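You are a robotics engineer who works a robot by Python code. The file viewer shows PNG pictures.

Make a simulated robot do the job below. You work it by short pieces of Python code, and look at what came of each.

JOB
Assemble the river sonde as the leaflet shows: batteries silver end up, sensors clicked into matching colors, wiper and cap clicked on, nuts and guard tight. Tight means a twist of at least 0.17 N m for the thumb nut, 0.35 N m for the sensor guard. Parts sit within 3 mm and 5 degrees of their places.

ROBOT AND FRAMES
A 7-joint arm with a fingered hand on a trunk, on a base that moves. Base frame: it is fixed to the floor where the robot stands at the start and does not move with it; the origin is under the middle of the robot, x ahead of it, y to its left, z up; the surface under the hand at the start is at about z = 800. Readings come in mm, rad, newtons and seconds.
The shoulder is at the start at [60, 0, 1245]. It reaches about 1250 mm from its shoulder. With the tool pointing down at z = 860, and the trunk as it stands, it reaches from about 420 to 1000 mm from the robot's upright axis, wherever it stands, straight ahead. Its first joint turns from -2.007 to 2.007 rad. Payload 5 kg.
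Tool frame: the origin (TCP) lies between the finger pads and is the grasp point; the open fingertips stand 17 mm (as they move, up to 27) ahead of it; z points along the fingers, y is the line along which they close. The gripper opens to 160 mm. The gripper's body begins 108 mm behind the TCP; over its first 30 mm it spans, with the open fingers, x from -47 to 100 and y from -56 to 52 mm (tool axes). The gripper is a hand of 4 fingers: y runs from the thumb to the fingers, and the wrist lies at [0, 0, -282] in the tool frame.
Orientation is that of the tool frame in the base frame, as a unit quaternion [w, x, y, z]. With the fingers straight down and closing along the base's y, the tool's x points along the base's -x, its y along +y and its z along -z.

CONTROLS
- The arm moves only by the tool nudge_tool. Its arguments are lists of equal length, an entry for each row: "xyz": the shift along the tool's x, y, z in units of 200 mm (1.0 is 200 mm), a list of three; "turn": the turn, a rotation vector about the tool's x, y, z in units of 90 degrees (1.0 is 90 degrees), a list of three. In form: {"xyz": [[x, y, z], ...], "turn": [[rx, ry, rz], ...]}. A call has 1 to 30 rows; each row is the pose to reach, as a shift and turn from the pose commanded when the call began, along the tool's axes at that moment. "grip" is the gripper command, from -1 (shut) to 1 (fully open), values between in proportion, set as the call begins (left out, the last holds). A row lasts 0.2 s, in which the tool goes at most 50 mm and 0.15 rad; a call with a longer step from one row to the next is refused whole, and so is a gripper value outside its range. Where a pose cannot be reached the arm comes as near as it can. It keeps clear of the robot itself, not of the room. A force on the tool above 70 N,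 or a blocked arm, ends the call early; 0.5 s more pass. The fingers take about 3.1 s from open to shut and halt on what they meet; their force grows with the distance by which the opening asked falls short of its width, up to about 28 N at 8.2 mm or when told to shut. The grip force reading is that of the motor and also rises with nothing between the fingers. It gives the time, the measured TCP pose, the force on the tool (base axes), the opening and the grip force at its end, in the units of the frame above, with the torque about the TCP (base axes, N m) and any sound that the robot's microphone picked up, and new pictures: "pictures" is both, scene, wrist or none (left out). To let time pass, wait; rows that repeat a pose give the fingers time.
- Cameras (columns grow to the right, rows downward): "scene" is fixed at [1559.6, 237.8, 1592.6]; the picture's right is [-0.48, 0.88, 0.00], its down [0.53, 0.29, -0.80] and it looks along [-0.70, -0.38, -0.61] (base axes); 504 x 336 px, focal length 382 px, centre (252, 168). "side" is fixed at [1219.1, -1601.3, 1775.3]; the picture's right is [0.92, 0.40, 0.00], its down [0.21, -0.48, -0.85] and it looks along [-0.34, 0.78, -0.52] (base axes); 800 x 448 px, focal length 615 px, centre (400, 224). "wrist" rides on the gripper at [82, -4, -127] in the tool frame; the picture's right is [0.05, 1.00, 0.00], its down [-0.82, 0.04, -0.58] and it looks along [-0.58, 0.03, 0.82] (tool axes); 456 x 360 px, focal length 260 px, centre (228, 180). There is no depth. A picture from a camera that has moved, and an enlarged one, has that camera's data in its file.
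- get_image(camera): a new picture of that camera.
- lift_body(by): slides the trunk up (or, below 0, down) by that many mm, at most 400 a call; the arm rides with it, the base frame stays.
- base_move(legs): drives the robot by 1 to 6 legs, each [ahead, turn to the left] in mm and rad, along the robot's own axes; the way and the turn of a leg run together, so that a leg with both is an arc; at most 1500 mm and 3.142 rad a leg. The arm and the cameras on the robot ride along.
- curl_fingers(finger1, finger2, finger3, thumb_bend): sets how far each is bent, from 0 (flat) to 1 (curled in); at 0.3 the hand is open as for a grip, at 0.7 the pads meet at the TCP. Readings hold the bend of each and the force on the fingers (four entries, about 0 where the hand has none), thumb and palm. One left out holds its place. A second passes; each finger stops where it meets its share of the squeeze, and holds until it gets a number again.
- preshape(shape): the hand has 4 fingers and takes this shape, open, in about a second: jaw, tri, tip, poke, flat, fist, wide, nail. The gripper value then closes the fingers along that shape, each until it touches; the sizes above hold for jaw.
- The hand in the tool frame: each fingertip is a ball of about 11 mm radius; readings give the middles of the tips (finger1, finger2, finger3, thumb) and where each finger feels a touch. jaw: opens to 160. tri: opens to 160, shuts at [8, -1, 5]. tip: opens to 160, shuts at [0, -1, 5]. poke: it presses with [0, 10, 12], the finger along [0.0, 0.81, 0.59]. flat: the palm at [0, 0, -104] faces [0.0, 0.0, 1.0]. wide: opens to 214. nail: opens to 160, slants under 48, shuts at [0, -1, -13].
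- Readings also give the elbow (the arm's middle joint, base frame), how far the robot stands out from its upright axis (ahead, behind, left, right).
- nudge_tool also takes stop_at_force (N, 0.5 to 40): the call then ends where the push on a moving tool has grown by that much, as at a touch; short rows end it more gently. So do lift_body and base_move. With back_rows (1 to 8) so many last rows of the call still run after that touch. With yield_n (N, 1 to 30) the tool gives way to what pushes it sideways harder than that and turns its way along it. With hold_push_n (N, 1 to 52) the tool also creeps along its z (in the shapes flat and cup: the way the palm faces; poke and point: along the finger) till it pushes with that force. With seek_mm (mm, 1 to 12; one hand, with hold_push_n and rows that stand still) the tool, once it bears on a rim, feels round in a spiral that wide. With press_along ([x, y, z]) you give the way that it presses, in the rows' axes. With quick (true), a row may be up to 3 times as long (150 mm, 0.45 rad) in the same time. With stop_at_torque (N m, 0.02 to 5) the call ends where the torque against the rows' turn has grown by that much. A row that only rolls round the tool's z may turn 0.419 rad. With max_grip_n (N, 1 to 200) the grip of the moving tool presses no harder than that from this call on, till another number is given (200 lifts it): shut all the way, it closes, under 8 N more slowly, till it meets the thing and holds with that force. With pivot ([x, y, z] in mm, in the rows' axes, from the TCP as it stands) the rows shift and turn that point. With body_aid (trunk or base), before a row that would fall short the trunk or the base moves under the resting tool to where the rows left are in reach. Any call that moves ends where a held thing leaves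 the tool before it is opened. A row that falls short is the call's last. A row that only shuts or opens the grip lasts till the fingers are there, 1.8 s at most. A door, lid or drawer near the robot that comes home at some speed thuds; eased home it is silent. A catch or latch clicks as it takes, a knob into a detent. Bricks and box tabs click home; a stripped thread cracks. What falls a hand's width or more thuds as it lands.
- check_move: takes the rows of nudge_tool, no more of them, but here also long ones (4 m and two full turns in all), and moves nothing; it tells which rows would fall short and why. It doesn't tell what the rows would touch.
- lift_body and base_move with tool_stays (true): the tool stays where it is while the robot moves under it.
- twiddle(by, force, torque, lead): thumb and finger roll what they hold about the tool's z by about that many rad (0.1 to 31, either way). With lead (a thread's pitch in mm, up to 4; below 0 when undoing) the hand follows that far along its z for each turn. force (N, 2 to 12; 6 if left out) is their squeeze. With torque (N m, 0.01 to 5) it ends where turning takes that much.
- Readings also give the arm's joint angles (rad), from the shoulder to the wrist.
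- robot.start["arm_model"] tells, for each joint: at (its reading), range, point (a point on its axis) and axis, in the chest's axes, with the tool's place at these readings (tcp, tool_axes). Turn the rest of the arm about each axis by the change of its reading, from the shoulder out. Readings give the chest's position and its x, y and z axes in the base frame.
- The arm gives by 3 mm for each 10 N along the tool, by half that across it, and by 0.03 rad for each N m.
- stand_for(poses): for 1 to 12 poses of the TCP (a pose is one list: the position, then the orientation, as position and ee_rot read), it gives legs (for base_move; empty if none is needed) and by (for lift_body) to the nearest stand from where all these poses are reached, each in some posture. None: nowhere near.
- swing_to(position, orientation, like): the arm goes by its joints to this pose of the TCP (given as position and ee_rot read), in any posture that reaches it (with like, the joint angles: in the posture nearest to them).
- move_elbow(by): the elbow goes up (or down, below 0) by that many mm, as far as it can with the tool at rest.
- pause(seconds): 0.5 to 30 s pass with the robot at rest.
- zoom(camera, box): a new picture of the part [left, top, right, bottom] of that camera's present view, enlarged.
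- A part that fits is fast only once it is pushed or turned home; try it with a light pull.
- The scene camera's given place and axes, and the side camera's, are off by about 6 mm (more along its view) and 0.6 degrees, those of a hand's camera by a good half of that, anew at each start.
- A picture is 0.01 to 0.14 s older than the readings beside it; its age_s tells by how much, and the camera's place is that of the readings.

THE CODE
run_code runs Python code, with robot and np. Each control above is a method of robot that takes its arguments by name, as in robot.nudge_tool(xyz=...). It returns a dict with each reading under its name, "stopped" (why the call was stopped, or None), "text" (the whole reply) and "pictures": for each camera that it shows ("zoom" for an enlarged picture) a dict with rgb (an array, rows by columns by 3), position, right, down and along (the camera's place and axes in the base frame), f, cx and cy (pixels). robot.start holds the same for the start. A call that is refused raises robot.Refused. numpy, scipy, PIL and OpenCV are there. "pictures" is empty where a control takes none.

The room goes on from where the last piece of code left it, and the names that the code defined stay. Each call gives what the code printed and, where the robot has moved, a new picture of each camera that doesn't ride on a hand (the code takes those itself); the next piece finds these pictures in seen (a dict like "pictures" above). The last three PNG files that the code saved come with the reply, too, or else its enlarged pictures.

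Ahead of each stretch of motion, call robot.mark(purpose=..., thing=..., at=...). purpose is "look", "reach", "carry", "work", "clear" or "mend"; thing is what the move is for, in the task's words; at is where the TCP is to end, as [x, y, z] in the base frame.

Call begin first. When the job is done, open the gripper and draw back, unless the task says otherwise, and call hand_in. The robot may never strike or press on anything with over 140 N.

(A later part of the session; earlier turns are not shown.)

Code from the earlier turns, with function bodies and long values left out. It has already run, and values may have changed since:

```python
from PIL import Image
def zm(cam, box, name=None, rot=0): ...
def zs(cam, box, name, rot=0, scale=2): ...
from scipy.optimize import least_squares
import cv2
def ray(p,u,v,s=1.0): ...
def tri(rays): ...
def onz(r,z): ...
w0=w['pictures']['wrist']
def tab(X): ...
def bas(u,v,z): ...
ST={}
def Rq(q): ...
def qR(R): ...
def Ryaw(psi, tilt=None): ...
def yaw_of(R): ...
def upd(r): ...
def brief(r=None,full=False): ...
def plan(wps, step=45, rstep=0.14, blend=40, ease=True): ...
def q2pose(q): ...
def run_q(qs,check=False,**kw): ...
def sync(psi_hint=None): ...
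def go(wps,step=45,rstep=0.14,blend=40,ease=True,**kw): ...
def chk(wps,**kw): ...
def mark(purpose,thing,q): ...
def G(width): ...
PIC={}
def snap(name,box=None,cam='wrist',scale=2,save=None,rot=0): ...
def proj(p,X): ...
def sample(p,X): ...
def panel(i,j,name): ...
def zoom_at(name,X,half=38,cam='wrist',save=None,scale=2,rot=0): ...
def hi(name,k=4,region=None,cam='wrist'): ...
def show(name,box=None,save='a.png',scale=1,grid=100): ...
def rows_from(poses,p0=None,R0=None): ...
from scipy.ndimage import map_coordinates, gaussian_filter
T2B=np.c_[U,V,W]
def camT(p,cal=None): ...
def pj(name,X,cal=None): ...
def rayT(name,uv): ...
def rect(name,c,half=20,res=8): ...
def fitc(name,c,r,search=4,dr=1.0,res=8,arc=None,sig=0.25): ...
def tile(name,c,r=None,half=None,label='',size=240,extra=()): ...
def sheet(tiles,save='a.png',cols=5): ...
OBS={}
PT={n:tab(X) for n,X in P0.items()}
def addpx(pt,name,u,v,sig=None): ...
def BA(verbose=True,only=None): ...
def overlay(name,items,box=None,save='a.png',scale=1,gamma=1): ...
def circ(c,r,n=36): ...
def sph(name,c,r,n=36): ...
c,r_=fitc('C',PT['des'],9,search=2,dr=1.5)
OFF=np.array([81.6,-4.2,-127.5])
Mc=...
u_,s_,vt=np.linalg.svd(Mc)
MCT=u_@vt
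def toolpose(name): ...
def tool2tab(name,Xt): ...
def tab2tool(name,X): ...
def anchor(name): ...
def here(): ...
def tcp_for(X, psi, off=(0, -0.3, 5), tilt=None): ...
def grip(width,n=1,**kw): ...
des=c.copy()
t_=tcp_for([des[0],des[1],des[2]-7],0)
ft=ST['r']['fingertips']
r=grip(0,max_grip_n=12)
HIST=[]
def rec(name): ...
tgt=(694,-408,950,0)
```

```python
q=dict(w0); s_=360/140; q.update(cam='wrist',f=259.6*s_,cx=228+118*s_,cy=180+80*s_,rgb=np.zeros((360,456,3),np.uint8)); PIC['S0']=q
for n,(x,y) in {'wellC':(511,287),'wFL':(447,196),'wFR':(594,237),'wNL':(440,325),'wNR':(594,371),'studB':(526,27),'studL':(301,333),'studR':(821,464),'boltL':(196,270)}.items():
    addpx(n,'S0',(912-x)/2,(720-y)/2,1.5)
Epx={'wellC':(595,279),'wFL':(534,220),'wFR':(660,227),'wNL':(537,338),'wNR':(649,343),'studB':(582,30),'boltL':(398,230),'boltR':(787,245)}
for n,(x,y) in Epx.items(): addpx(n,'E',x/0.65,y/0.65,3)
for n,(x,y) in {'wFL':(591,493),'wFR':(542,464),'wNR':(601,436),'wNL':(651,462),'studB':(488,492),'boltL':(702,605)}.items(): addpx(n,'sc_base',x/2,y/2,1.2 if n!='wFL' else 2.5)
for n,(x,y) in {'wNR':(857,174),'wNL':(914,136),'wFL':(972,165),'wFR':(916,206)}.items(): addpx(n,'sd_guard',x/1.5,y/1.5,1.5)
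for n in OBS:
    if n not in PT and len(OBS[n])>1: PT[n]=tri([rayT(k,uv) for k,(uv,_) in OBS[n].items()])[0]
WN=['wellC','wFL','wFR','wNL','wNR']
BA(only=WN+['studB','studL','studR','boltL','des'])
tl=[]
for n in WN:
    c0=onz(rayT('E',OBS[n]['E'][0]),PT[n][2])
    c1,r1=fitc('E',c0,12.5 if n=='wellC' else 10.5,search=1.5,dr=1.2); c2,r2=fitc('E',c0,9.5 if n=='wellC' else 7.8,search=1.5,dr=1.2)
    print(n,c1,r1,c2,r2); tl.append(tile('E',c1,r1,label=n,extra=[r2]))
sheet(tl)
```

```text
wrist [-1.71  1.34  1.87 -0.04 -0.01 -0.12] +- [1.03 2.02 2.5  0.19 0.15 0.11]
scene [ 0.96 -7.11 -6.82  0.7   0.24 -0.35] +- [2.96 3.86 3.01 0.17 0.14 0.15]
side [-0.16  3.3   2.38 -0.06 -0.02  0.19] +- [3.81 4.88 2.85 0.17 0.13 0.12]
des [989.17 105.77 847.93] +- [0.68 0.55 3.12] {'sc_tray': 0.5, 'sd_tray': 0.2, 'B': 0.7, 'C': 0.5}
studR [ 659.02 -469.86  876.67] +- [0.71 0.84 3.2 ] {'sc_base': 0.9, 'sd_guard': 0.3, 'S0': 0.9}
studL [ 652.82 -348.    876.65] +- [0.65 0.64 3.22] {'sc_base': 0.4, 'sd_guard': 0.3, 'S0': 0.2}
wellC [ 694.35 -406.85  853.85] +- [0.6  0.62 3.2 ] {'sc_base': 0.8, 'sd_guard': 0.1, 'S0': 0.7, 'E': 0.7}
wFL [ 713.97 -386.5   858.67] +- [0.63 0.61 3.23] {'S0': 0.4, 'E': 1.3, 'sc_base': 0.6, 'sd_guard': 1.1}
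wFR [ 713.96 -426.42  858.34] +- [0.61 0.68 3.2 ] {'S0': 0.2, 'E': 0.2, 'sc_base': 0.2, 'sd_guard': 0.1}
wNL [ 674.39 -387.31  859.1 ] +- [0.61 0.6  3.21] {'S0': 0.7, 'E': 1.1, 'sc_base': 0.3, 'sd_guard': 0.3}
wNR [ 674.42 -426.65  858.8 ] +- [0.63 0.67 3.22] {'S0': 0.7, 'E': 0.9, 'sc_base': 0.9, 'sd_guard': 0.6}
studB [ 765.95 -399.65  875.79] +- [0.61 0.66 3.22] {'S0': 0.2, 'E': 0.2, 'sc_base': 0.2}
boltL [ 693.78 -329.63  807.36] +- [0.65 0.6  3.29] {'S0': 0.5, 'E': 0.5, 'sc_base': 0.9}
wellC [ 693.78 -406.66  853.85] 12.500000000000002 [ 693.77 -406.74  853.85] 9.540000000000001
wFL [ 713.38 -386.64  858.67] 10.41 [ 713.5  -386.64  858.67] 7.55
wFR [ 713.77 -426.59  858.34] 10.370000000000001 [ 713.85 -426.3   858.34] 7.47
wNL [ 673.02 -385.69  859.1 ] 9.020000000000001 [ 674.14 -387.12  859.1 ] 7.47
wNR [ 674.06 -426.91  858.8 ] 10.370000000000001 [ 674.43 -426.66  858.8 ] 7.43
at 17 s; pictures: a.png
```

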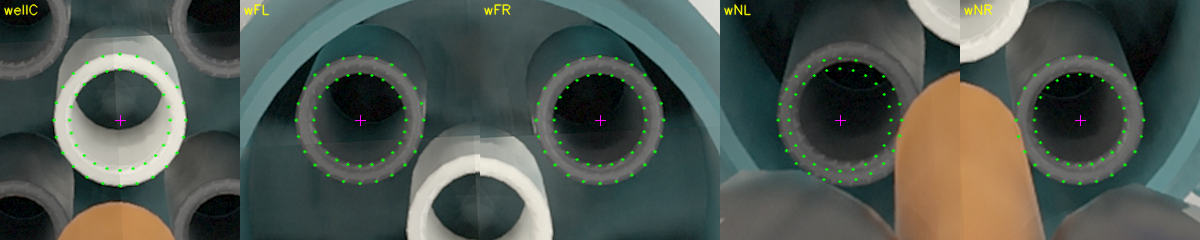

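```python
def frame(ax):
    ax=ax/np.linalg.norm(ax); e1=np.array([1.,0,0]); e1=e1-ax*(e1@ax); e1/=np.linalg.norm(e1); return e1,np.cross(ax,e1),ax
def rev_contour(name,x,spec):
    # x: top centre (table u,v,z), lean du/ds, dv/ds going down. spec items: ('c',s,r,a0,a1) angles relative to camera direction; ('s',s0,s1,r)
    o,M=camT(PIC[name]); top=np.array(x[:3]); e1,e2,ax=frame(np.array([x[3],x[4],-1.]))
    d=o-top; a_c=np.arctan2(d@e2,d@e1); dist=np.hypot(d@e1,d@e2)
    P=[];Tn=[]
    for it in spec:
        if it[0]=='c':
            _,s,r,a0,a1=it[:5]; a=a_c+np.radians(np.linspace(a0,a1,max(4,int(abs(a1-a0)/6))))
            P.append(top+s*ax+r*(np.outer(np.cos(a),e1)+np.outer(np.sin(a),e2))); Tn.append(np.outer(-np.sin(a),e1)+np.outer(np.cos(a),e2))
        else:
            _,s0,s1,r=it[:4]; ss=np.linspace(s0,s1,max(4,int(abs(s1-s0)/1.5))); b=np.arccos(min(1,r/dist))
            for sg in (it[4] if len(it)>4 else (1,-1)):
                a=a_c+sg*b; P.append(top+np.outer(ss,ax)+r*(np.cos(a)*e1+np.sin(a)*e2)); Tn.append(np.tile(ax,(len(ss),1)))
    return np.vstack(P),np.vstack(Tn)
def edge_fit(name,cf,x0,sig,widths=(14,8,4,3),smooth=1.2):
    p=PIC[name]; x0=np.array(x0,float); x=x0.copy(); sig=np.array(sig,float)
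    uv=pj(name,cf(x)[0]); lo=np.maximum(0,uv.min(0)-60).astype(int); hi_=(uv.max(0)+60).astype(int)
    im=np.sqrt(p['rgb'][lo[1]:hi_[1],lo[0]:hi_[0]].astype(np.float32)+8); im=gaussian_filter(im,(smooth,smooth,0))
    for w_ in widths:
        P,Tn=cf(x); uv=pj(name,P); t=pj(name,P+0.1*Tn)-uv; t/=np.linalg.norm(t,axis=1)[:,None]; nrm=np.c_[-t[:,1],t[:,0]]
        o=np.arange(-w_-0.5,w_+0.6,0.25)
        S=uv[:,None,:]+o[None,:,None]*nrm[:,None,:]-lo-0.5
        prof=np.stack([map_coordinates(im[...,ch],[S[...,1],S[...,0]],order=1,mode='nearest') for ch in range(3)],-1)
        g=np.linalg.norm(prof[:,4:]-prof[:,:-4],axis=2); oo=o[2:-2]
        g2=g*np.exp(-0.5*(oo/(0.9*w_))**2); j=g2.argmax(1); gm=g[np.arange(len(j)),j]
        tg=uv+oo[j][:,None]*nrm; wt=np.clip(gm/0.3,0.1,1)
        def f(y):
            r=((pj(name,cf(y)[0])-tg)*nrm).sum(1)*wt
            return np.r_[np.sign(r)*np.sqrt(np.log1p((r/(0.25*w_))**2))*0.25*w_/1.5,(y-x0)/sig]
        x=least_squares(f,x,x_scale=np.maximum(sig,1e-3),diff_step=None).x
    r=((pj(name,cf(x)[0])-tg)*nrm).sum(1)
    return x,float(np.median(np.abs(r)))
def fit_rev(name,x0,spec,sig=(2,2,0.3,0.05,0.05),save=None,extra=(),scale=2.5,margin=50,gamma=0.8,**kw):
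    x,e=edge_fit(name,lambda y:rev_contour(name,y,spec),x0,sig,**kw)
    if save is not None:
        P=rev_contour(name,x,spec)[0]; uv=pj(name,np.vstack([P]+[np.atleast_2d(e_) for e_ in extra]))
        im=overlay(name,[P]+list(extra),np.r_[uv.min(0)-margin,uv.max(0)+margin],save=save or None,scale=scale,gamma=gamma)
        if not save: return x,e,im
    return x,e
def axpt(x,s):
    a=np.array([x[3],x[4],-1.]); return np.array(x[:3])+s*a/np.linalg.norm(a)
SP_des=[('c',0.3,8.9,100,260),('s',14,38,9.0),('c',39.8,8.9,-70,70)]
for nm in ['C','D','D2']:
    x,e=fit_rev(nm,[989.3,105.8,847.6,0,0],SP_des,sig=(2,2,0.3,0.05,0.05)); print(nm,x[:3],np.round(x[3:],4).tolist(),e,'tool top',tab2tool(nm,x[:3]),'tool bot',tab2tool(nm,axpt(x,40)))
t0=tab2tool('D2',x[:3])
x,e=fit_rev('E',[*tool2tab('E',t0),0,0],SP_des,save='a.png'); print(x[:3],np.round(x[3:],4).tolist(),e,'tool top',tab2tool('E',x[:3]),'tool bot',tab2tool('E',axpt(x,40)),'bottom',axpt(x,40))
```

```text
C [988.97 105.78 847.63] [0.0109, 0.0009] 0.2126534910156276 tool top [-3.34  3.37 86.84] tool bot [ -2.88   3.26 126.84]
D [987.8  106.87 847.6 ] [0.0391, 0.0011] 0.24577223349610527 tool top [-1.78 -0.52 -1.72] tool bot [-0.14 -0.64 38.25]
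D2 [987.53 107.8  847.65] [0.0398, 0.0035] 0.2792733625498309 tool top [-2.25 -1.47 -1.43] tool bot [-0.6  -1.7  38.54]
Traceback (most recent call last):
  File "code22", line 49, in <module>
    x,e=fit_rev('E',[*tool2tab('E',t0),0,0],SP_des,save='a.png'); print(x[:3],np.round(x[3:],4).tolist(),e,'tool top',tab2tool('E',x[:3]),'tool bot',tab2tool('E',axpt(x,40)),'bottom',axpt(x,40))
        ~~~~~~~^^^^^^^^^^^^^^^^^^^^^^^^^^^^^^^^^^^^^^^^^^^^^^^^^
  File "code22", line 40, in fit_rev
    im=overlay(name,[P]+list(extra),np.r_[uv.min(0)-margin,uv.max(0)+margin],save=save or None,scale=scale,gamma=gamma)
  File "code17", line 8, in overlay
    p=PIC[name]; im=p['rgb']; box=[int(b) for b in (box or [0,0,im.shape[1],im.shape[0]])]
                                                    ^^^^^^^^^^^^^^^^^^^^^^^^^^^^^^^^^^^^
ValueError: The truth value of an array with more than one element is ambiguous. Use a.any() or a.all()
at 17 s; pictures: none, as the robot has not moved
```

```python
def overlay(name,items,box=None,save='a.png',scale=1,gamma=1):
    p=PIC[name]; im=p['rgb']; box=[int(b) for b in (box if box is not None else [0,0,im.shape[1],im.shape[0]])]
    box=[max(0,box[0]),max(0,box[1]),min(im.shape[1],box[2]),min(im.shape[0],box[3])]
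    c=cv2.resize(im[box[1]:box[3],box[0]:box[2]],None,fx=scale,fy=scale,interpolation=cv2.INTER_CUBIC)
    if gamma!=1: c=(255*(c/255.)**gamma).astype(np.uint8)
    c=np.ascontiguousarray(c); cols=[(0,255,0),(255,0,255),(0,255,255),(255,255,0),(255,60,60)]
    for i,X in enumerate(items):
        uv=(pj(name,np.atleast_2d(X))-box[:2])*scale-0.5
        for q in uv:
            if np.all(np.abs(q)<1e4): cv2.circle(c,(int(q[0]*16),int(q[1]*16)),18,cols[i%5],-1,cv2.LINE_AA,4)
    if save: Image.fromarray(c).save(save)
    return c
def hcat(ims,save='a.png'):
    h=max(i.shape[0] for i in ims); Image.fromarray(np.hstack([np.pad(i,((0,h-i.shape[0]),(0,4),(0,0))) for i in ims])).save(save)
def sp_des(L,r=9.0): return [('c',1,r,110,250),('s',14,38,r),('c',L-1,r,-70,70)]
ims=[]
for nm in ['sc_tray','sd_tray','B','C','D','D2']:
    cf=lambda y: rev_contour(nm,[y[0],y[1],y[2],0,0],sp_des(y[3],y[4]))
    x,e=edge_fit(nm,cf,[989.3,105.8,847.9,42,9.0],[2,2,0.2,4,0.5],widths=(8,5,3,3) if nm[0] in 'sB' else (14,8,4,3)); print(nm,x,e)
    P=cf(x)[0]; uv=pj(nm,P); ims.append(overlay(nm,[P],np.r_[uv.min(0)-20,uv.max(0)+20],save=None,scale=500/(np.ptp(uv[:,1])+40)))
hcat(ims)
```

```text
sc_tray [988.39 104.61 847.91  43.26   8.62] 0.23986152747017075
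sd_tray [988.58 107.5  847.93  42.41   8.75] 0.2248960790886576
B [991.48 107.01 847.92  42.25   8.59] 0.21899899247666893
C [989.   105.79 847.9   41.74   9.07] 0.240168826692925
D [987.96 106.84 847.91  43.68   9.06] 0.2386907036088349
D2 [987.65 107.82 847.91  43.73   9.05] 0.2560719404034245
at 17 s; pictures: a.png
```

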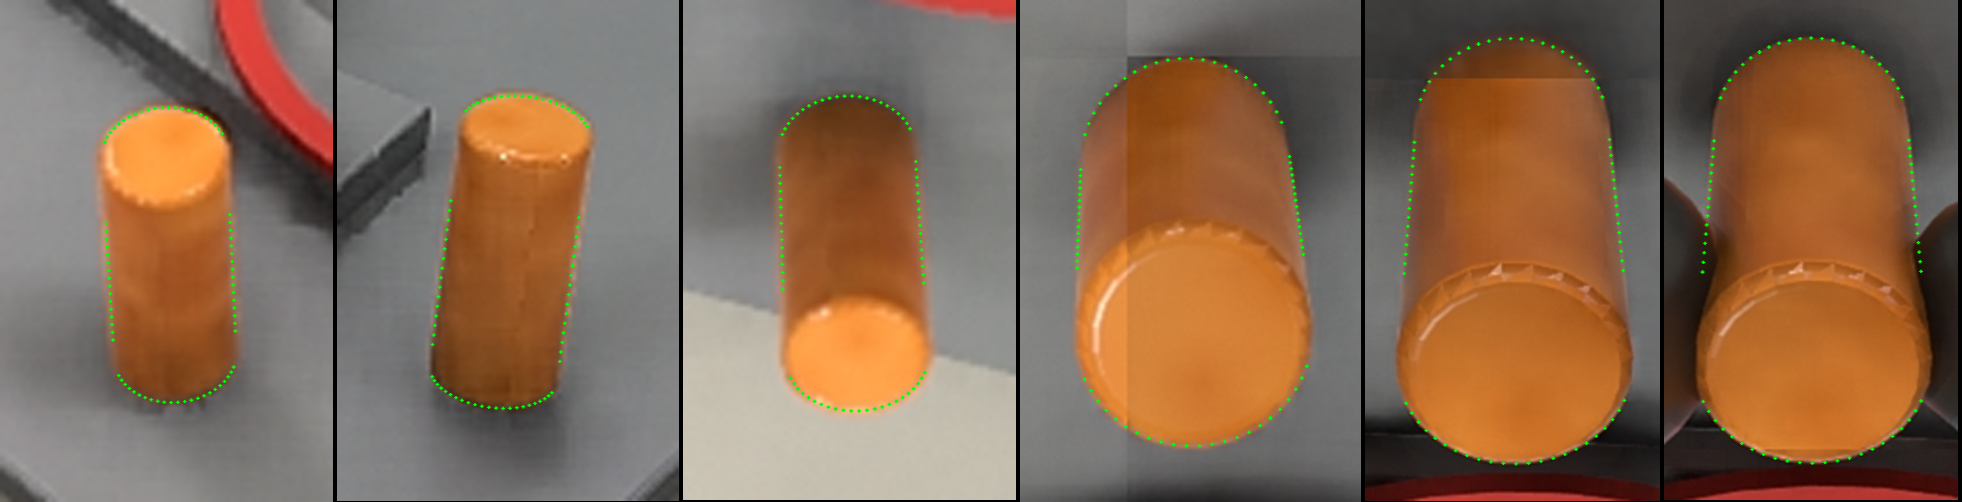

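```python
def zoomT(name,pts,k=None,margin=8,cam='wrist',maxk=6):
    p=snap('_full',cam=cam); H,Wd=p['rgb'].shape[:2]
    uv=pj('_full',np.atleast_2d(pts)); lo=uv.min(0)-margin; hi_=uv.max(0)+margin
    kk=k or min(maxk,Wd/(hi_[0]-lo[0]),H/(hi_[1]-lo[1])); kk=max(kk,1.0)
    c=(lo+hi_)/2; hw=Wd/kk/2; hh=H/kk/2
    x0=min(max(c[0]-hw,0),Wd-2*hw); y0=min(max(c[1]-hh,0),H-2*hh)
    return snap(name,[x0,y0,x0+2*hw,y0+2*hh],cam=cam)
t0=tab2tool('D2',[987.65,107.82,847.91]); print(t0)
top=tool2tab('E',t0)
zoomT('E1',[top+[-10,0,0],top+[10,0,-44]])
zoomT('E2',circ(PT['wellC'],33))
x,e,im1=fit_rev('E1',[*top,0,0],sp_des(43.7,9.05),save=False); bot=axpt(x,43.7)
print(x[:3],np.round(x[3:],4).tolist(),e,'tool top',tab2tool('E1',x[:3]),'tool bot',tab2tool('E1',bot),'bottom',bot)
h,rh=fitc('E2',PT['wellC'],12.5,search=1.5,dr=0.6); print('hole',h,rh,'hole-bottom',h-bot)
hcat([im1,overlay('E2',[circ(h,rh)],save=None,scale=2)])
```

```text
[-2.13 -1.49 -1.69]
[ 693.34 -406.45  952.62] [-0.003, 0.037] 0.3766686534434539 tool top [-1.5  -1.3  -1.82] tool bot [-1.69 -2.98 41.85] bottom [ 693.21 -404.84  908.95]
hole [ 693.76 -406.66  853.85] 12.48 hole-bottom [  0.56  -1.82 -55.1 ]
at 17 s; pictures: a.png
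```

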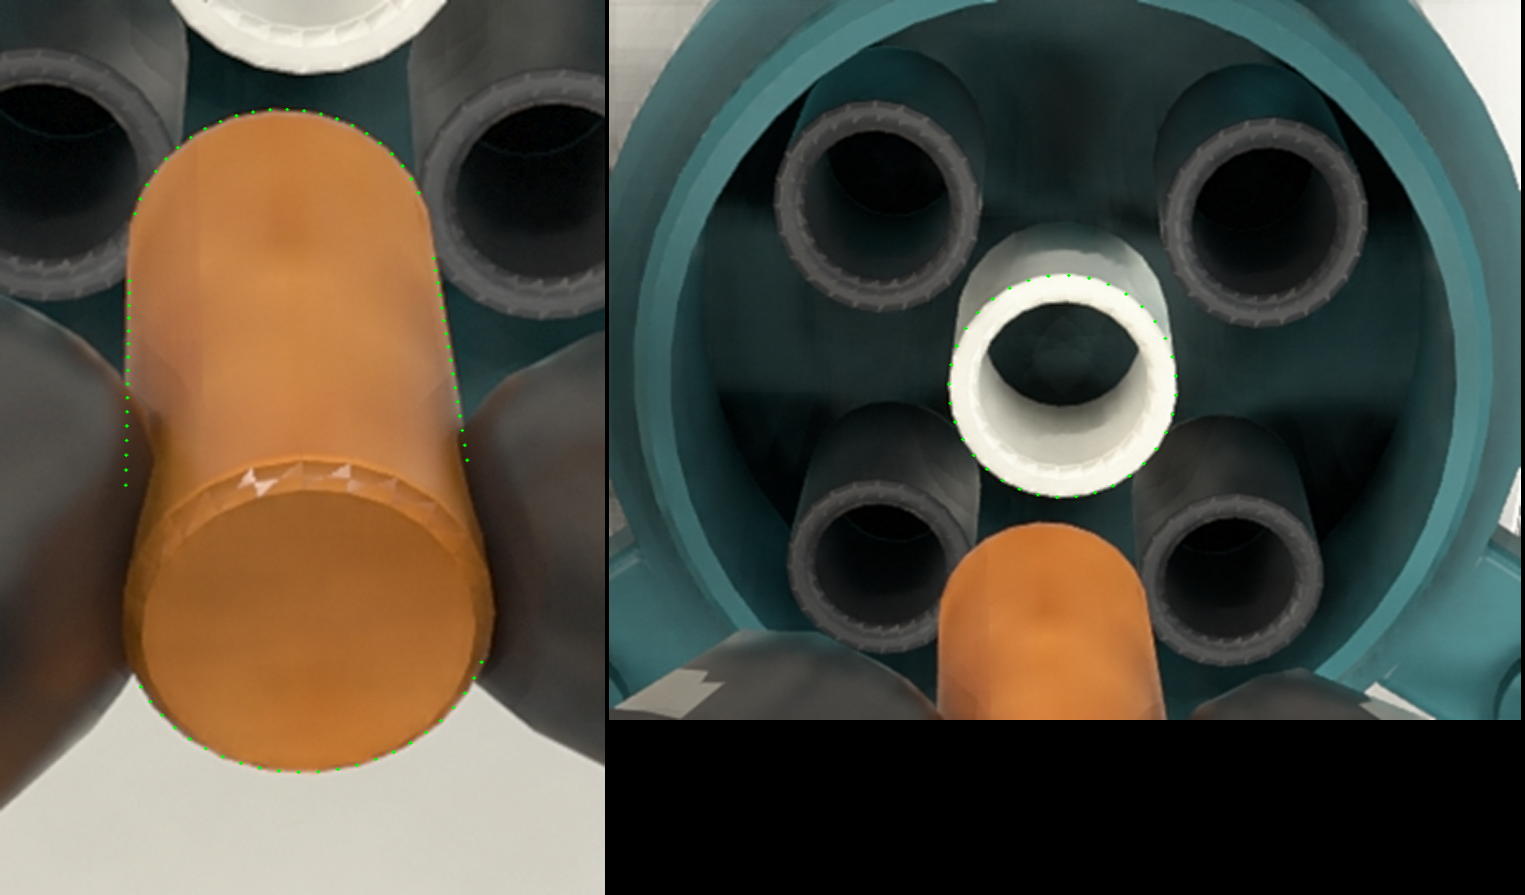

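```python
def held_from(Xb,lean):
    Rc=T2B.T@ST['cR'].as_matrix(); a=np.array([lean[0],lean[1],-1.]); a/=np.linalg.norm(a)
    return Rc.T@(np.asarray(Xb)-tab(ST['cp'])), Rc.T@a
def place_q(held,X,psi,upright=1.0):
    b,a=held; ax=np.cross(a,[0,0,1.]); n=np.linalg.norm(ax)
    tilt=np.degrees(ax/n*np.arcsin(n))*upright if n>1e-9 else np.zeros(3)
    p=tcp_for(X,psi,b,tilt); return (*p,psi,tilt)
held=held_from(bot,x[3:]); print(held)
q1=place_q(held,h+[0,0,3],0); print(q1)
mark('carry','orange cartridge',place_q(held,h+[0,0,-20],0))
go([q1],step=30); 
snap('F'); rec('F')
top=tool2tab('F',tab2tool('E1',x[:3]))
zoomT('F1',[top+[-10,0,0],top+[16,0,-47]])
x2,e=fit_rev('F1',[*top,0,0],sp_des(43.7,9.05)); bot2=axpt(x2,43.7)
h2,rh=fitc('F1',PT['wellC'],12.5,search=1.5,dr=0.0,arc=(-95,95)); print('lean',np.round(x2[3:],4).tolist(),'hole',h2,rh,'hole-bottom',h2-bot2)
overlay('F1',[rev_contour('F1',x2,sp_des(43.7,9.05))[0],circ(h2,rh)],scale=2);
```

```text
(array([-0.79, -3.16, 41.05]), array([-0.  , -0.04,  1.  ]))
(np.float64(694.4300710516213), np.float64(-408.2988497000605), np.float64(897.9866611097492), 0, array([-2.12,  0.17,  0.  ]))
t 18.1 tab [ 694.46 -406.82  898.6 ] yaw -0.06 zax [0.001, -0.036, -0.999] F [0.5, 0.4, -0.2] T [0.02, 0.0, -0.01] w 15.1 gf 11.8 stop None
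   > touch: [-, [0.2, 7.6, 5.1], -, [0.7, -10.1, 4.8]]
   > joints allow a turn about the tool's z of: [2.967, -4.712]
F cmd [ 694.43 -408.3   897.99] read-cmd [0.03 1.48 0.61] cam-cmd [0.78 0.53 0.59] yaw err -0.02 zax [0.0007, -0.0364, -0.9993]
lean [0.0026, 0.0027] hole [ 694.58 -406.95  853.85] 12.5 hole-bottom [ 0.97 -0.63 -2.86]
at 18 s; pictures: scene, side, a.png
```

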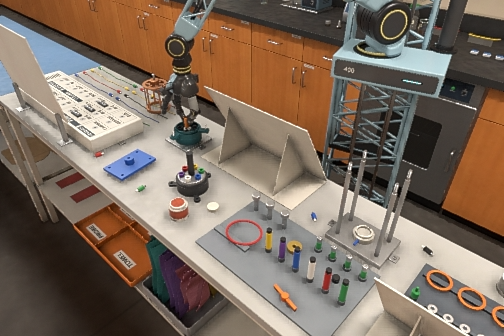

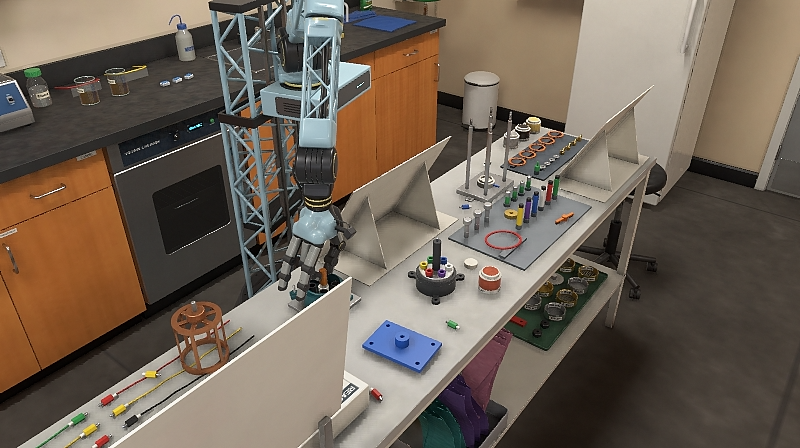

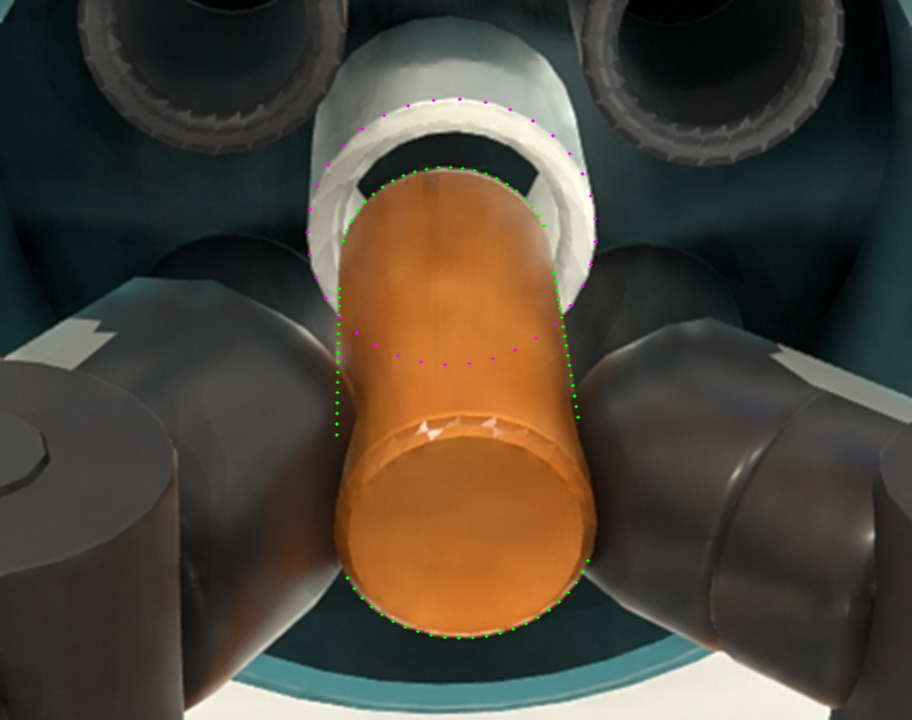

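```python
def rel(du=0,dv=0,dz=0,dpsi=0):
    c=tab(ST['cp']); return (c[0]+du,c[1]+dv,c[2]+dz,ST['psi']+dpsi,np.array(ST['tilt']))
r=go([rel(0.8,-0.6,-2),rel(0.8,-0.6,-27)],step=5,ease=False,blend=1,stop_at_force=4)
print(r['text'])
zoomT('G1',circ([694,-407,875],25)); show('G1',scale=2)
```

```text
t 19.6 tab [ 694.25 -409.16  872.2 ] yaw -0.06 zax [0.001, -0.036, -0.999] F [0.2, 0.5, 1.7] T [0.01, -0.02, -0.02] w 15.1 gf 12.2 stop None
   > touch: [-, [0.5, 8.1, 4.7], -, [0.3, -11.4, 5.4]]
   > joints allow a turn about the tool's z of: [2.967, -4.712]
time_s: 19.6
position: [564.7, -574.9, 872.2]
ee_rot: [0.018, 0.991, -0.131, -0.002]
ft_force: [0.2, 0.5, 1.7]
wrist_torque: [0.01, -0.02, -0.02]
gripper_width: 15.1
grasp_force: 12.2
shape: tip
bend: [0.24, 0.68, 0.24, 0.66]
finger forces: [0.0, 9.8, 0.0, 0.0, 11.1, 0.1]
fingertips: [[30.1, 97.8, 3.4], [0.1, 15.0, 6.5], [-29.4, 97.2, 3.2], [0.1, -19.6, 3.4]]
touch: [-, [0.5, 8.1, 4.7], -, [0.3, -11.4, 5.4]]
joint angles: [0.831, 0.883, -0.218, 1.759, 0.295, 0.506, 0.607]
elbow: [472.7, -312.4, 1528.4]
joints allow a turn about the tool's z of: [2.967, -4.712]
trunk travel left (down, up): [-600.0, 390.0]
robot x, y, heading: [135.8, 2.8, -0.002]
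stands out: [533.0, 310.0, 350.0, 693.0]
chest position: [140.6, 0.2, 1244.4]
chest axes: [[1.0, 0.0002, 0.0], [-0.0002, 1.0, 0.0003], [0.0, -0.0003, 1.0]]
at 20 s; pictures: scene, side, a.png
```

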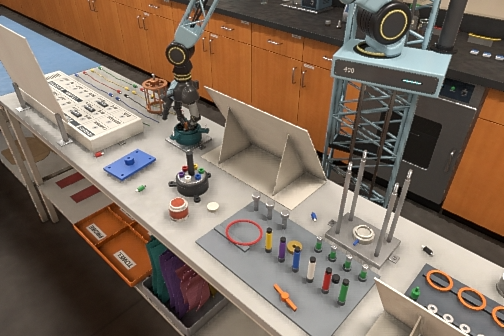

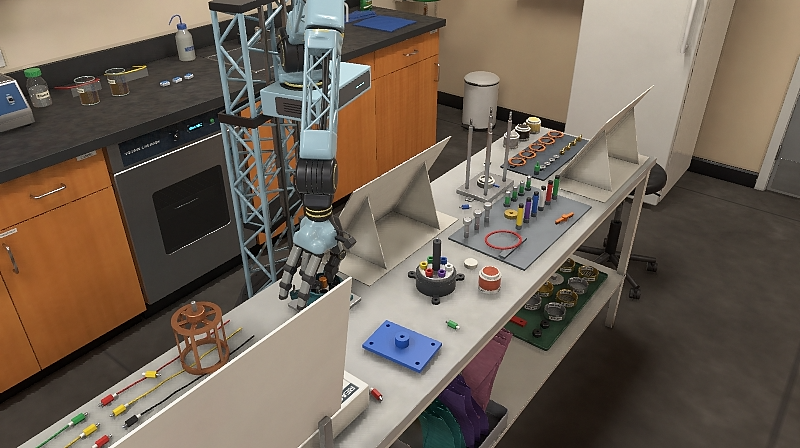

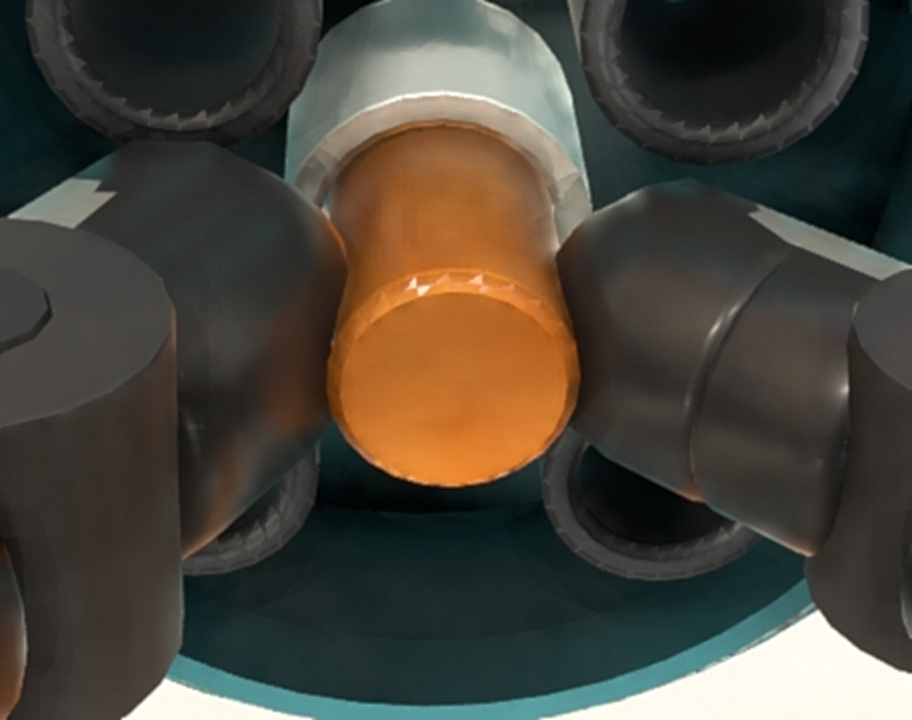

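```python
def on_toolx(name,uv,xp):
    o,d=rayT(name,uv); ot,R=toolpose(name); o=(o-ot)@R; d=d@R
    return o+d*(xp-o[0])/d[0]
for nm,s,L in [('E',0.65,{'thD':(435,413),'thM':(215,510),'fD':(777,417),'fM':(938,551)}),('C',0.6,{'thD':(339,381),'thM':(137,482),'fD':(787,398),'fM':(932,526)})]:
    for k,uv in L.items(): print(nm,k,on_toolx(nm,np.array(uv)/s,15 if k[0]=='t' else 12.5))
snap('sc_p',[300,130,504,336],cam='scene',save='a.png')
snap('sd_p',[440,75,680,215],cam='side',save='b.png',scale=1.5);
```

```text
E thD [ 15.   -31.32 -20.63]
E thM [ 15.   -57.33 -50.48]
E fD [ 12.5   34.03 -12.03]
E fM [ 12.5   50.27 -50.1 ]
C thD [ 15.   -43.29 -21.62]
C thM [ 15.   -65.1  -53.72]
C fD [ 12.5   47.86 -16.1 ]
C fM [ 12.5   59.57 -53.66]
at 20 s; pictures: a.png, b.png
```

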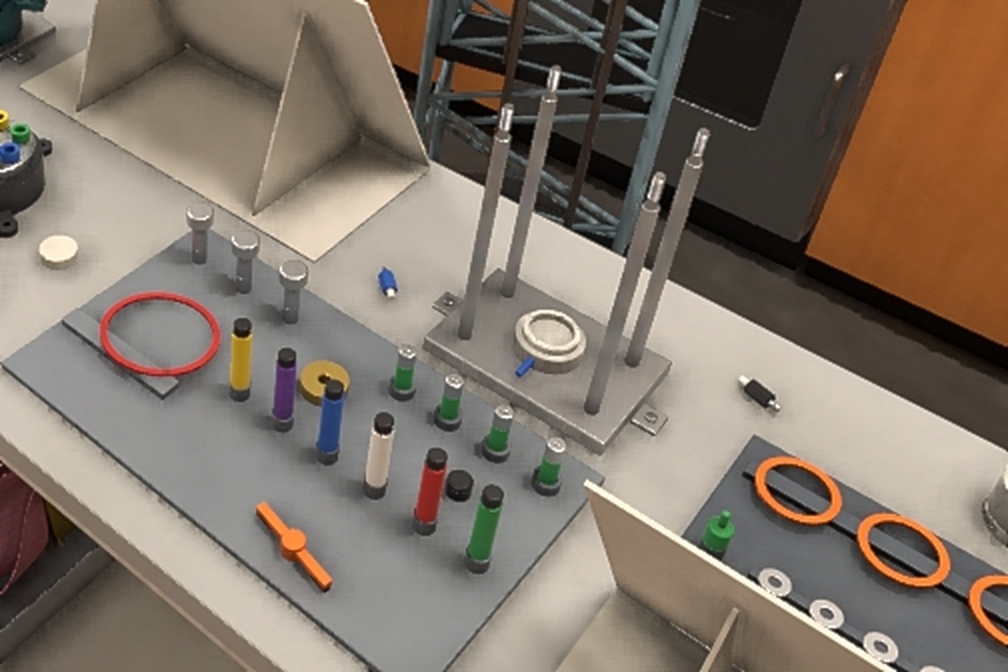

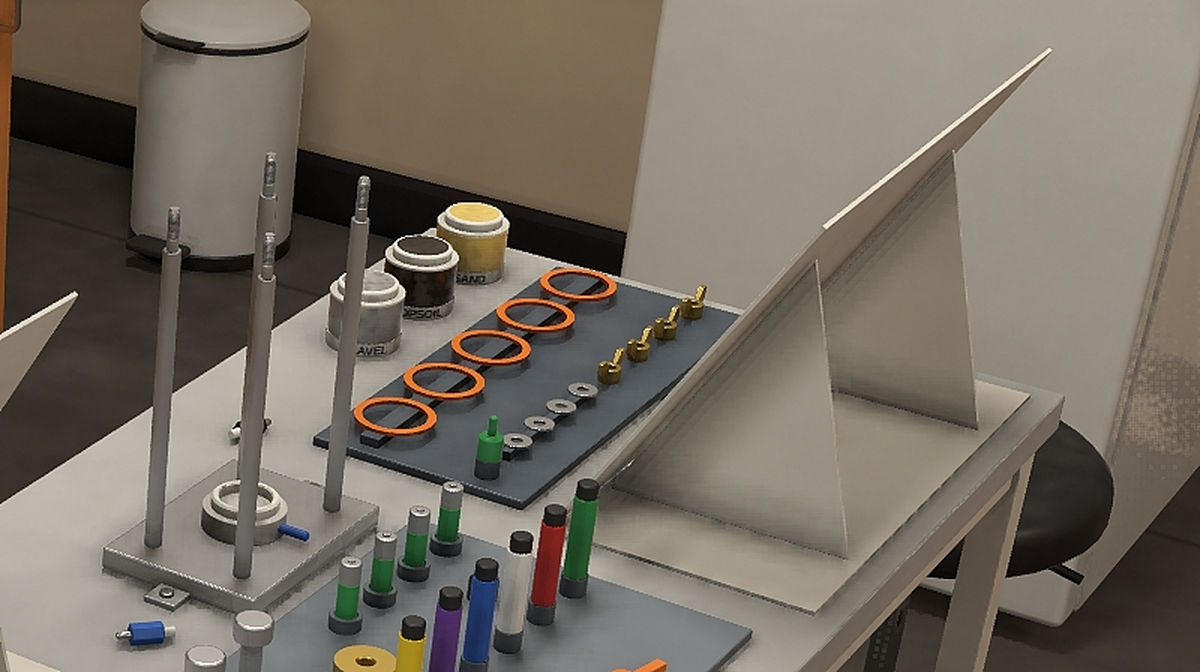

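```python
def tri2(*obs):
    X,e=tri([rayT(k,np.array([u,v])/PIC[k]['scale']) for k,u,v in obs]); return X,np.round(e,1)
for n,o in {'poleFR':[('sc_p',508,107),('sd_p',269,235)],'poleFL':[('sc_p',659,177),('sd_p',364,179)],'poleNR':[('sc_p',555,69),('sd_p',174,209)],'poleNL':[('sc_p',703,132),('sd_p',271,154)],
 'leaf2top':[('sc_p',587,483),('sd_p',824,228)],'plateFR':[('sc_p',425,338),('sd_p',247,598)],'plateFL':[('sc_p',601,440),('sd_p',379,506)]}.items(): print(n,*tri2(*o))
print('leaf2 foot',onz(rayT('sd_p',np.array([818,612])/1.5),801),onz(rayT('sd_p',np.array([545,528])/1.5),801))
print('cap',onz(rayT('sc_tray2',np.array([574,365])/2),824))
```

```text
poleFR [ 727.62  292.54 1058.78] [0. 0.]
poleFL [ 726.5   412.86 1058.52] [0. 0.]
poleNR [ 657.85  291.76 1058.91] [0.1 0.1]
poleNL [ 656.5   412.09 1059.44] [0.1 0.1]
leaf2top [ 998.71  506.55 1063.29] [0.5 0.5]
plateFR [747.83 269.22 813.76] [2.4 2.4]
plateFL [750.1  435.48 817.37] [0.6 0.6]
leaf2 foot [1040.91  509.42  801.  ] [844.04 505.64 801.  ]
cap [863.7  378.15 824.  ]
at 20 s; pictures: none, as the robot has not moved
```

```python
def lerp(a,b,t): return np.array(a,float)+(np.array(b,float)-np.array(a,float))*t
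def finger_chain(ty,x=0):
    t=(ty-15.5)/17.0
    if ty<=50: D=lerp((34,-12),(47.9,-16.1),t); Mj=lerp((50.3,-50.1),(59.6,-53.7),t)
    else:
        s=(ty-50)/40; D=lerp((61,-18),(84,-19),s); Mj=lerp((65,-56),(70,-57),s)
    return [np.array([x,*p]) for p in [(ty,5.8),D,Mj,(35,-104)]]
def thumb_chain(ty):
    t=(-ty-19.6)/15.6
    if -ty<=50: D=lerp((-31.3,-20.6),(-43.3,-21.6),t); Mj=lerp((-57.3,-50.5),(-65.1,-53.7),t)
    else:
        s=(-ty-50)/43; D=lerp((-55,-22),(-88,-22),s); Mj=lerp((-70,-56),(-76,-60),s)
    return [np.array([0,*p]) for p in [(ty,3.8),D,Mj,(-30,-108)]]
def hand_caps(w,shape='tip'):
    caps=[]
    fy=w/2+10.4; ty=-(w/2+13)
    def add(ch,rs,nm): 
        for i,r_ in enumerate(rs): caps.append((ch[i],ch[i+1],r_,nm+str(i)))
    add(finger_chain(fy),(11,12,13),'f'); add(thumb_chain(ty),(13,14.5,17),'t')
    for x in (30,-30):
        if shape=='tip':
            for tp in [(125,-15),(111.8,-4.7),(97.5,3.3),(90,6)]:
                caps.append((np.array([x,*tp]),np.array([x,35,-104.]),12.5,'o'))
        else: add(finger_chain(fy,x),(11,12,13),'o')
    for y in (-22,0,20):
        caps.append((np.array([-17,y,-135.]),np.array([17,y,-135.]),34,'body'))
    caps.append((np.array([0,0,-140.]),np.array([0,0,-215.]),42,'wrist'))
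    caps.append((np.array([0,0,-265.]),np.array([0,0,-290.]),68,'wristj'))
    caps.append((np.array([40,0,-140.]),np.array([86,-4,-132.]),20,'cam'))
    return caps
def cyl(c,r,z0,z1,ds=2.5):
    n=max(8,int(2*np.pi*r/ds)); P=[circ([c[0],c[1],z],r,n) for z in np.linspace(z0,z1,max(2,int((z1-z0)/ds)+1))]
    for rr in np.arange(0,r,ds): P.append(circ([c[0],c[1],z1],rr,max(1,int(2*np.pi*rr/ds))))
    return np.vstack(P)
def quad(a,b,c,ds=5):
    a,b,c=map(np.array,(a,b,c)); A,B=np.meshgrid(np.linspace(0,1,int(np.linalg.norm(b-a)/ds)+2),np.linspace(0,1,int(np.linalg.norm(c-a)/ds)+2))
    return (a+A[...,None]*(b-a)+B[...,None]*(c-a)).reshape(-1,3)
def trian(a,b,c,ds=5):
    a,b,c=map(np.array,(a,b,c)); A,B=np.meshgrid(np.linspace(0,1,50),np.linspace(0,1,50)); m=A+B<=1
    return a+A[m][:,None]*(b-a)+B[m][:,None]*(c-a)
OB={}
for i,(u,v) in enumerate([(727.6,292.5),(726.5,412.9),(657.9,291.8),(656.5,412.1)]): OB['pole%d'%i]=cyl((u,v),6.5,815,1060,4)
OB['plate']=quad((635,268,818),(751,268,818),(635,437,818))
OB['leaf']=np.vstack([quad((541,-287,801),(541,133,801),(694,-287,1066)),trian((545,-223,801),(668,-223,1020),(732,-223,801)),trian((545,70,801),(668,70,1020),(732,70,801))])
OB['leaf2']=quad((844,506,801),(844,800,801),(999,506,1064))
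OB['tray']=quad((775,20,806),(1020,20,806),(775,465,806),6)
for n in ['nut1','nut2','nut3']: OB[n]=np.vstack([cyl(PT[n],12.5,855,867.5),cyl(PT[n],6,806,855)])
SENS=['yellow','purple','blue','white','red','green']
for n in SENS: OB['s_'+n]=np.vstack([cyl(PT['s_'+n],7,878,889),cyl(PT['s_'+n],8,806,879)])
for n in ['b1','b2','b3','b4']: OB[n]=cyl(PT[n],7,806,857)
OB['weight']=cyl(PT['weight'],20,806,820); OB['cap']=cyl((864,378),9,806,824)
OB['head']=np.vstack([cyl(PT['pin'],52,801,853),cyl(PT['pin'],42,850,863),cyl(PT['pin'],10,850,945)])
OB['clay']=cyl((976,-105),28,801,860)
SC0=np.array([694.2,-406.8])
OB['base']=np.vstack([circ([*SC0,z],r_,120) for z,r_ in [(861,43),(861,46),(856,51),(845,51)]])
for n in ['wFL','wFR','wNL','wNR']: OB[n]=cyl(PT[n],10.4,840,858.8)
for n in ['studB','studL','studR']: OB[n]=np.vstack([cyl(PT[n],3,855,877),cyl(PT[n],11,845,858)])
OB['des']=cyl(SC0,9,850,876)
OB['guard']=cyl((620,-710),50,801,960,4)
def clear(q,w,shape='tip',skip=(),extra=None,top=3,caps=None):
    R=T2B.T@Ryaw(q[3],q[4] if len(q)>4 else None).as_matrix(); o=np.array(q[:3]); out=[]
    caps=caps or hand_caps(w,shape)
    for n,P in {**OB,**(extra or {})}.items():
        if n in skip: continue
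        Pt=(P-o)@R; Pt=Pt[(np.abs(Pt[:,0])<150)&(np.abs(Pt[:,1])<190)&(Pt[:,2]<70)]
        if not len(Pt): continue
        best=(1e9,'')
        for a,b,r_,nm in caps:
            d=b-a; t=np.clip((Pt-a)@d/(d@d),0,1); m=np.linalg.norm(Pt-a-t[:,None]*d,axis=1).min()-r_
            if m<best[0]: best=(m,nm)
        out.append((round(float(best[0]),1),n,best[1]))
    return sorted(out)[:top]
gone=[]
for b in ['b1','b2','b3','b4']:
    gone.append(b); print(b)
    for psi in [-30,-20,-10,0,10,20,30,40]:
        q=(*tcp_for(PT[b]+[0,0,-6],psi,(0,-1,4.8)),psi); print('  ',psi,clear(q,24,skip=gone))
```

```text
b1
   -30 [(4.8, 'nut3', 'o'), (5.9, 'b2', 't0'), (18.6, 'pole0', 'body')]
   -20 [(-12.0, 'nut3', 'o'), (2.0, 'b2', 't0'), (21.9, 'pole0', 'body')]
   -10 [(-11.6, 'nut3', 'o'), (-0.6, 'b2', 't0'), (21.7, 'nut2', 'o')]
   0 [(-1.7, 'b2', 't0'), (5.3, 'nut3', 'o'), (25.0, 'pole0', 'body')]
   10 [(-11.8, 'nut3', 'o'), (-0.8, 'b2', 't0'), (21.2, 'weight', 'o')]
   20 [(-12.0, 'nut3', 'o'), (2.0, 'b2', 't0'), (5.7, 's_yellow', 'o')]
   30 [(-11.6, 's_yellow', 'o'), (5.7, 'b2', 't0'), (5.9, 'nut3', 'o')]
   40 [(-9.6, 's_purple', 'o'), (0.2, 's_yellow', 'o'), (10.1, 'b2', 't0')]
b2
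   -30 [(2.0, 'pole0', 'o'), (5.3, 'b3', 't0'), (19.1, 'plate', 'o')]
   -20 [(1.5, 'b3', 't0'), (14.6, 'pole0', 'o'), (15.0, 'nut3', 'o')]
   -10 [(-1.1, 'b3', 't0'), (12.5, 'nut3', 'o'), (18.3, 'weight', 'o')]
   0 [(-2.0, 'b3', 't0'), (17.0, 'weight', 'o'), (24.6, 'nut3', 'o')]
   10 [(-1.0, 'b3', 't0'), (12.3, 'nut3', 'o'), (17.0, 'weight', 'o')]
   20 [(2.0, 'b3', 't0'), (6.4, 's_purple', 'o'), (15.3, 'nut3', 'o')]
   30 [(-11.6, 's_purple', 'o'), (5.8, 'b3', 't0'), (7.6, 's_blue', 'o')]
   40 [(-8.9, 's_blue', 'o'), (-0.6, 's_purple', 'o'), (10.3, 'b3', 't0')]
b3
   -30 [(-11.9, 'pole0', 'o'), (6.2, 'b4', 't0'), (19.7, 'plate', 'o')]
   -20 [(-0.4, 'pole0', 'o'), (2.3, 'b4', 't0'), (19.6, 'plate', 'o')]
   -10 [(-0.3, 'b4', 't0'), (17.5, 'pole0', 'o'), (22.4, 'plate', 'o')]
   0 [(-1.4, 'b4', 't0'), (27.2, 'weight', 'o'), (27.7, 'pole1', 'body')]
   10 [(-0.5, 'b4', 't0'), (25.3, 'pole1', 'body'), (26.5, 's_blue', 'o')]
   20 [(2.3, 'b4', 't0'), (6.4, 's_blue', 'o'), (18.9, 's_purple', 'o')]
   30 [(-12.1, 's_blue', 'o'), (6.0, 'b4', 't0'), (7.7, 's_white', 'o')]
   40 [(-8.6, 's_white', 'o'), (-1.5, 's_blue', 'o'), (10.3, 'b4', 't0')]
b4
   -30 [(17.7, 'pole1', 'body'), (18.2, 'pole0', 'o'), (19.4, 'plate', 'o')]
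   -20 [(6.1, 'pole0', 'o'), (19.3, 'plate', 'o'), (19.9, 'pole1', 'body')]
   -10 [(14.3, 'pole0', 'o'), (22.1, 'plate', 'o'), (23.0, 'pole1', 'body')]
   0 [(26.6, 'pole1', 'body'), (30.5, 'plate', 'o'), (31.4, 'tray', 'o')]
   10 [(26.7, 'pole1', 'body'), (26.8, 's_white', 'o'), (27.5, 's_blue', 'o')]
   20 [(6.7, 's_white', 'o'), (18.5, 's_blue', 'o'), (21.2, 'cap', 'o')]
   30 [(-12.1, 's_white', 'o'), (8.2, 's_red', 'o'), (18.2, 'cap', 'o')]
   40 [(-8.0, 's_red', 'o'), (-1.9, 's_white', 'o'), (18.7, 'pole1', 'body')]
at 20 s; pictures: none, as the robot has not moved
```

```python
def go(wps,step=45,rstep=0.14,blend=40,ease=True,lead=0,trail=0,quiet=False,**kw):
    qs=plan(wps,step,rstep,blend,ease)
    st=np.r_[tab(ST['cp']),ST['psi'],ST['tilt']]
    r=run_q([st]*lead+qs+[qs[-1]]*trail,**kw)
    if not quiet: brief(r)
    return r
def pathclear(wps,w,shape='tip',skip=(),top=3,**kw):
    qs=plan(wps,step=15,rstep=0.05,**kw); res={}
    for q in qs:
        for d,n,part in clear((*q[:4],q[4:]),w,shape,skip,top=4):
            if n not in res or d<res[n][0]: res[n]=(d,n,part,np.round(q[:4]).tolist())
    return sorted(res.values())[:top]
for wn,psi in [('wFR',-45),('wNL',-45),('wNR',45),('wFL',45)]:
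    ex={k+'b':cyl(PT[k],7,858,884) for k in ['wFR','wNL','wNR','wFL'] if k!=wn}
    print(wn,clear((*tcp_for([*PT[wn][:2],878],psi,(0,-1,4.8)),psi),22,skip=[wn],extra=ex,top=4))
t_=rel(dz=45)
mark('clear','orange cartridge',t_)
go([(*t_[:4],np.zeros(3))],lead=1,grip=G(25))
zoomT('H1',circ([694,-407,865],50)); rec('H1')
x,e=fit_rev('H1',[694.2,-406.8,876,0,0],[('c',1,9.05,110,250),('s',4,18,9.05)],sig=(2,2,3,0.002,0.002),save='a.png',margin=200,scale=1.8); print(x,e)
hov=(*tcp_for(PT['b1']+[0,0,42],-30,(0,-1,4.8)),-30)
wps=[(800,-405,1000,0),(880,-120,1010,-10),(850,230,980,-30),hov]
print(pathclear(wps,25,blend=[70,100,50],top=5))
```

```text
wFR [(6.3, 'base', 't0'), (8.5, 'wFLb', 't0'), (9.8, 'wNRb', 'f0'), (13.7, 'studR', 'o')]
wNL [(6.3, 'base', 't0'), (7.7, 'wFLb', 't0'), (9.9, 'wNRb', 'f0'), (10.8, 'studR', 'o')]
wNR [(6.2, 'base', 't0'), (7.9, 'wNLb', 't0'), (10.2, 'wFRb', 'f0'), (13.9, 'wNL', 't0')]
wFL [(6.1, 'base', 't0'), (8.6, 'wNLb', 't0'), (10.2, 'wFRb', 'f0'), (14.4, 'wNL', 't0')]
t 21.7 tab [ 693.54 -408.42  917.1 ] yaw -0.06 zax [-0.0, 0.002, -1.0] F [-0.3, -0.4, -0.3] T [0.04, 0.01, 0.0] w 24.8 gf 0.2 stop None
   > joints allow a turn about the tool's z of: [2.967, -4.712]
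H1 cmd [ 695.23 -408.9   915.99] read-cmd [-1.69  0.48  1.11] cam-cmd [0.3  0.19 0.56] yaw err -0.05 zax [0.0005, 0.0023, -1.0]
[ 695.48 -407.99  875.76    0.     -0.  ] 0.23520831930185546
[(18.6, 'pole0', 'body', [809.0, 286.0, 904.0, -30.0]), (23.9, 'nut3', 'o', [809.0, 286.0, 904.0, -30.0]), (31.2, 'des', 't0', [702.0, -409.0, 921.0, 0.0]), (33.4, 'b1', 'f0', [809.0, 286.0, 904.0, -30.0]), (34.4, 'b2', 't0', [809.0, 286.0, 904.0, -30.0])]
at 22 s; pictures: scene, side, a.png
```

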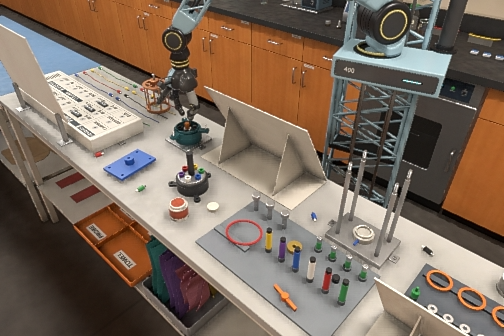

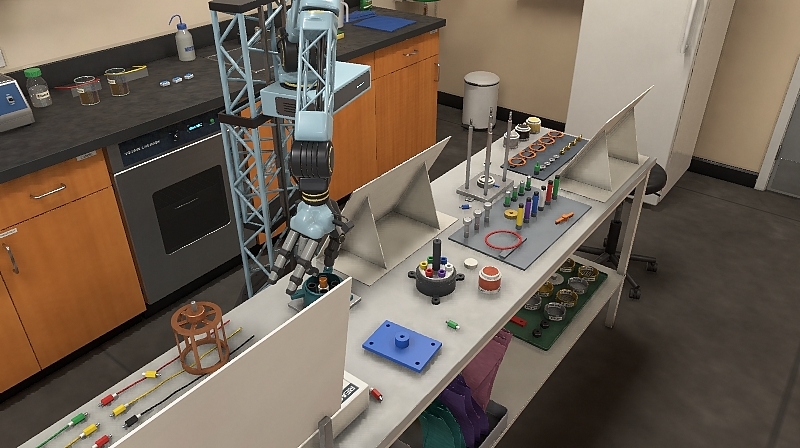

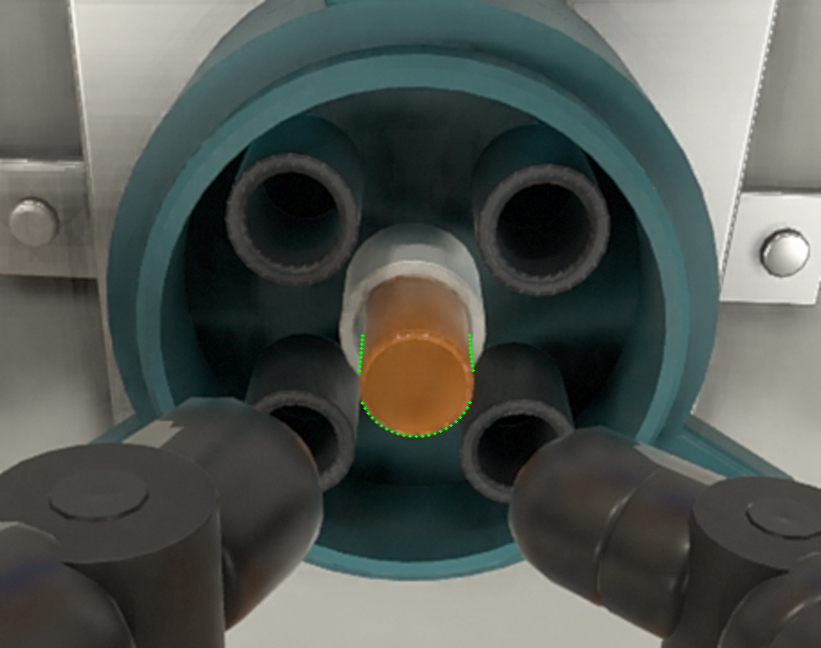

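```python
mark('reach','battery 1',tcp_for(PT['b1']+[0,0,-6],-30,(0,-1,4.8)))
go(wps,blend=[70,100,50],grip=G(22))
hi('I',3); rec('I'); show('I',scale=0.8)
zoomT('I1',np.vstack([circ(PT['b1'],8),circ(PT['b1']+[0,0,-50],12)]),k=4); show('I1',save='b.png',scale=2)
```

```text
t 26.4 tab [808.45 285.88 905.  ] yaw -29.92 zax [-0.006, -0.001, -1.0] F [0.3, 0.2, -0.7] T [-0.04, 0.0, 0.02] w 22.5 gf 0.1 stop None
   > joints allow a turn about the tool's z of: [1.396, -6.283]
I cmd [809.24 286.39 903.79] read-cmd [-0.79 -0.5   1.21] cam-cmd [ 0.22 -0.85  0.16] yaw err 0.14 zax [-0.008, -0.0011, -1.0]
at 26 s; pictures: scene, side, a.png, b.png
```

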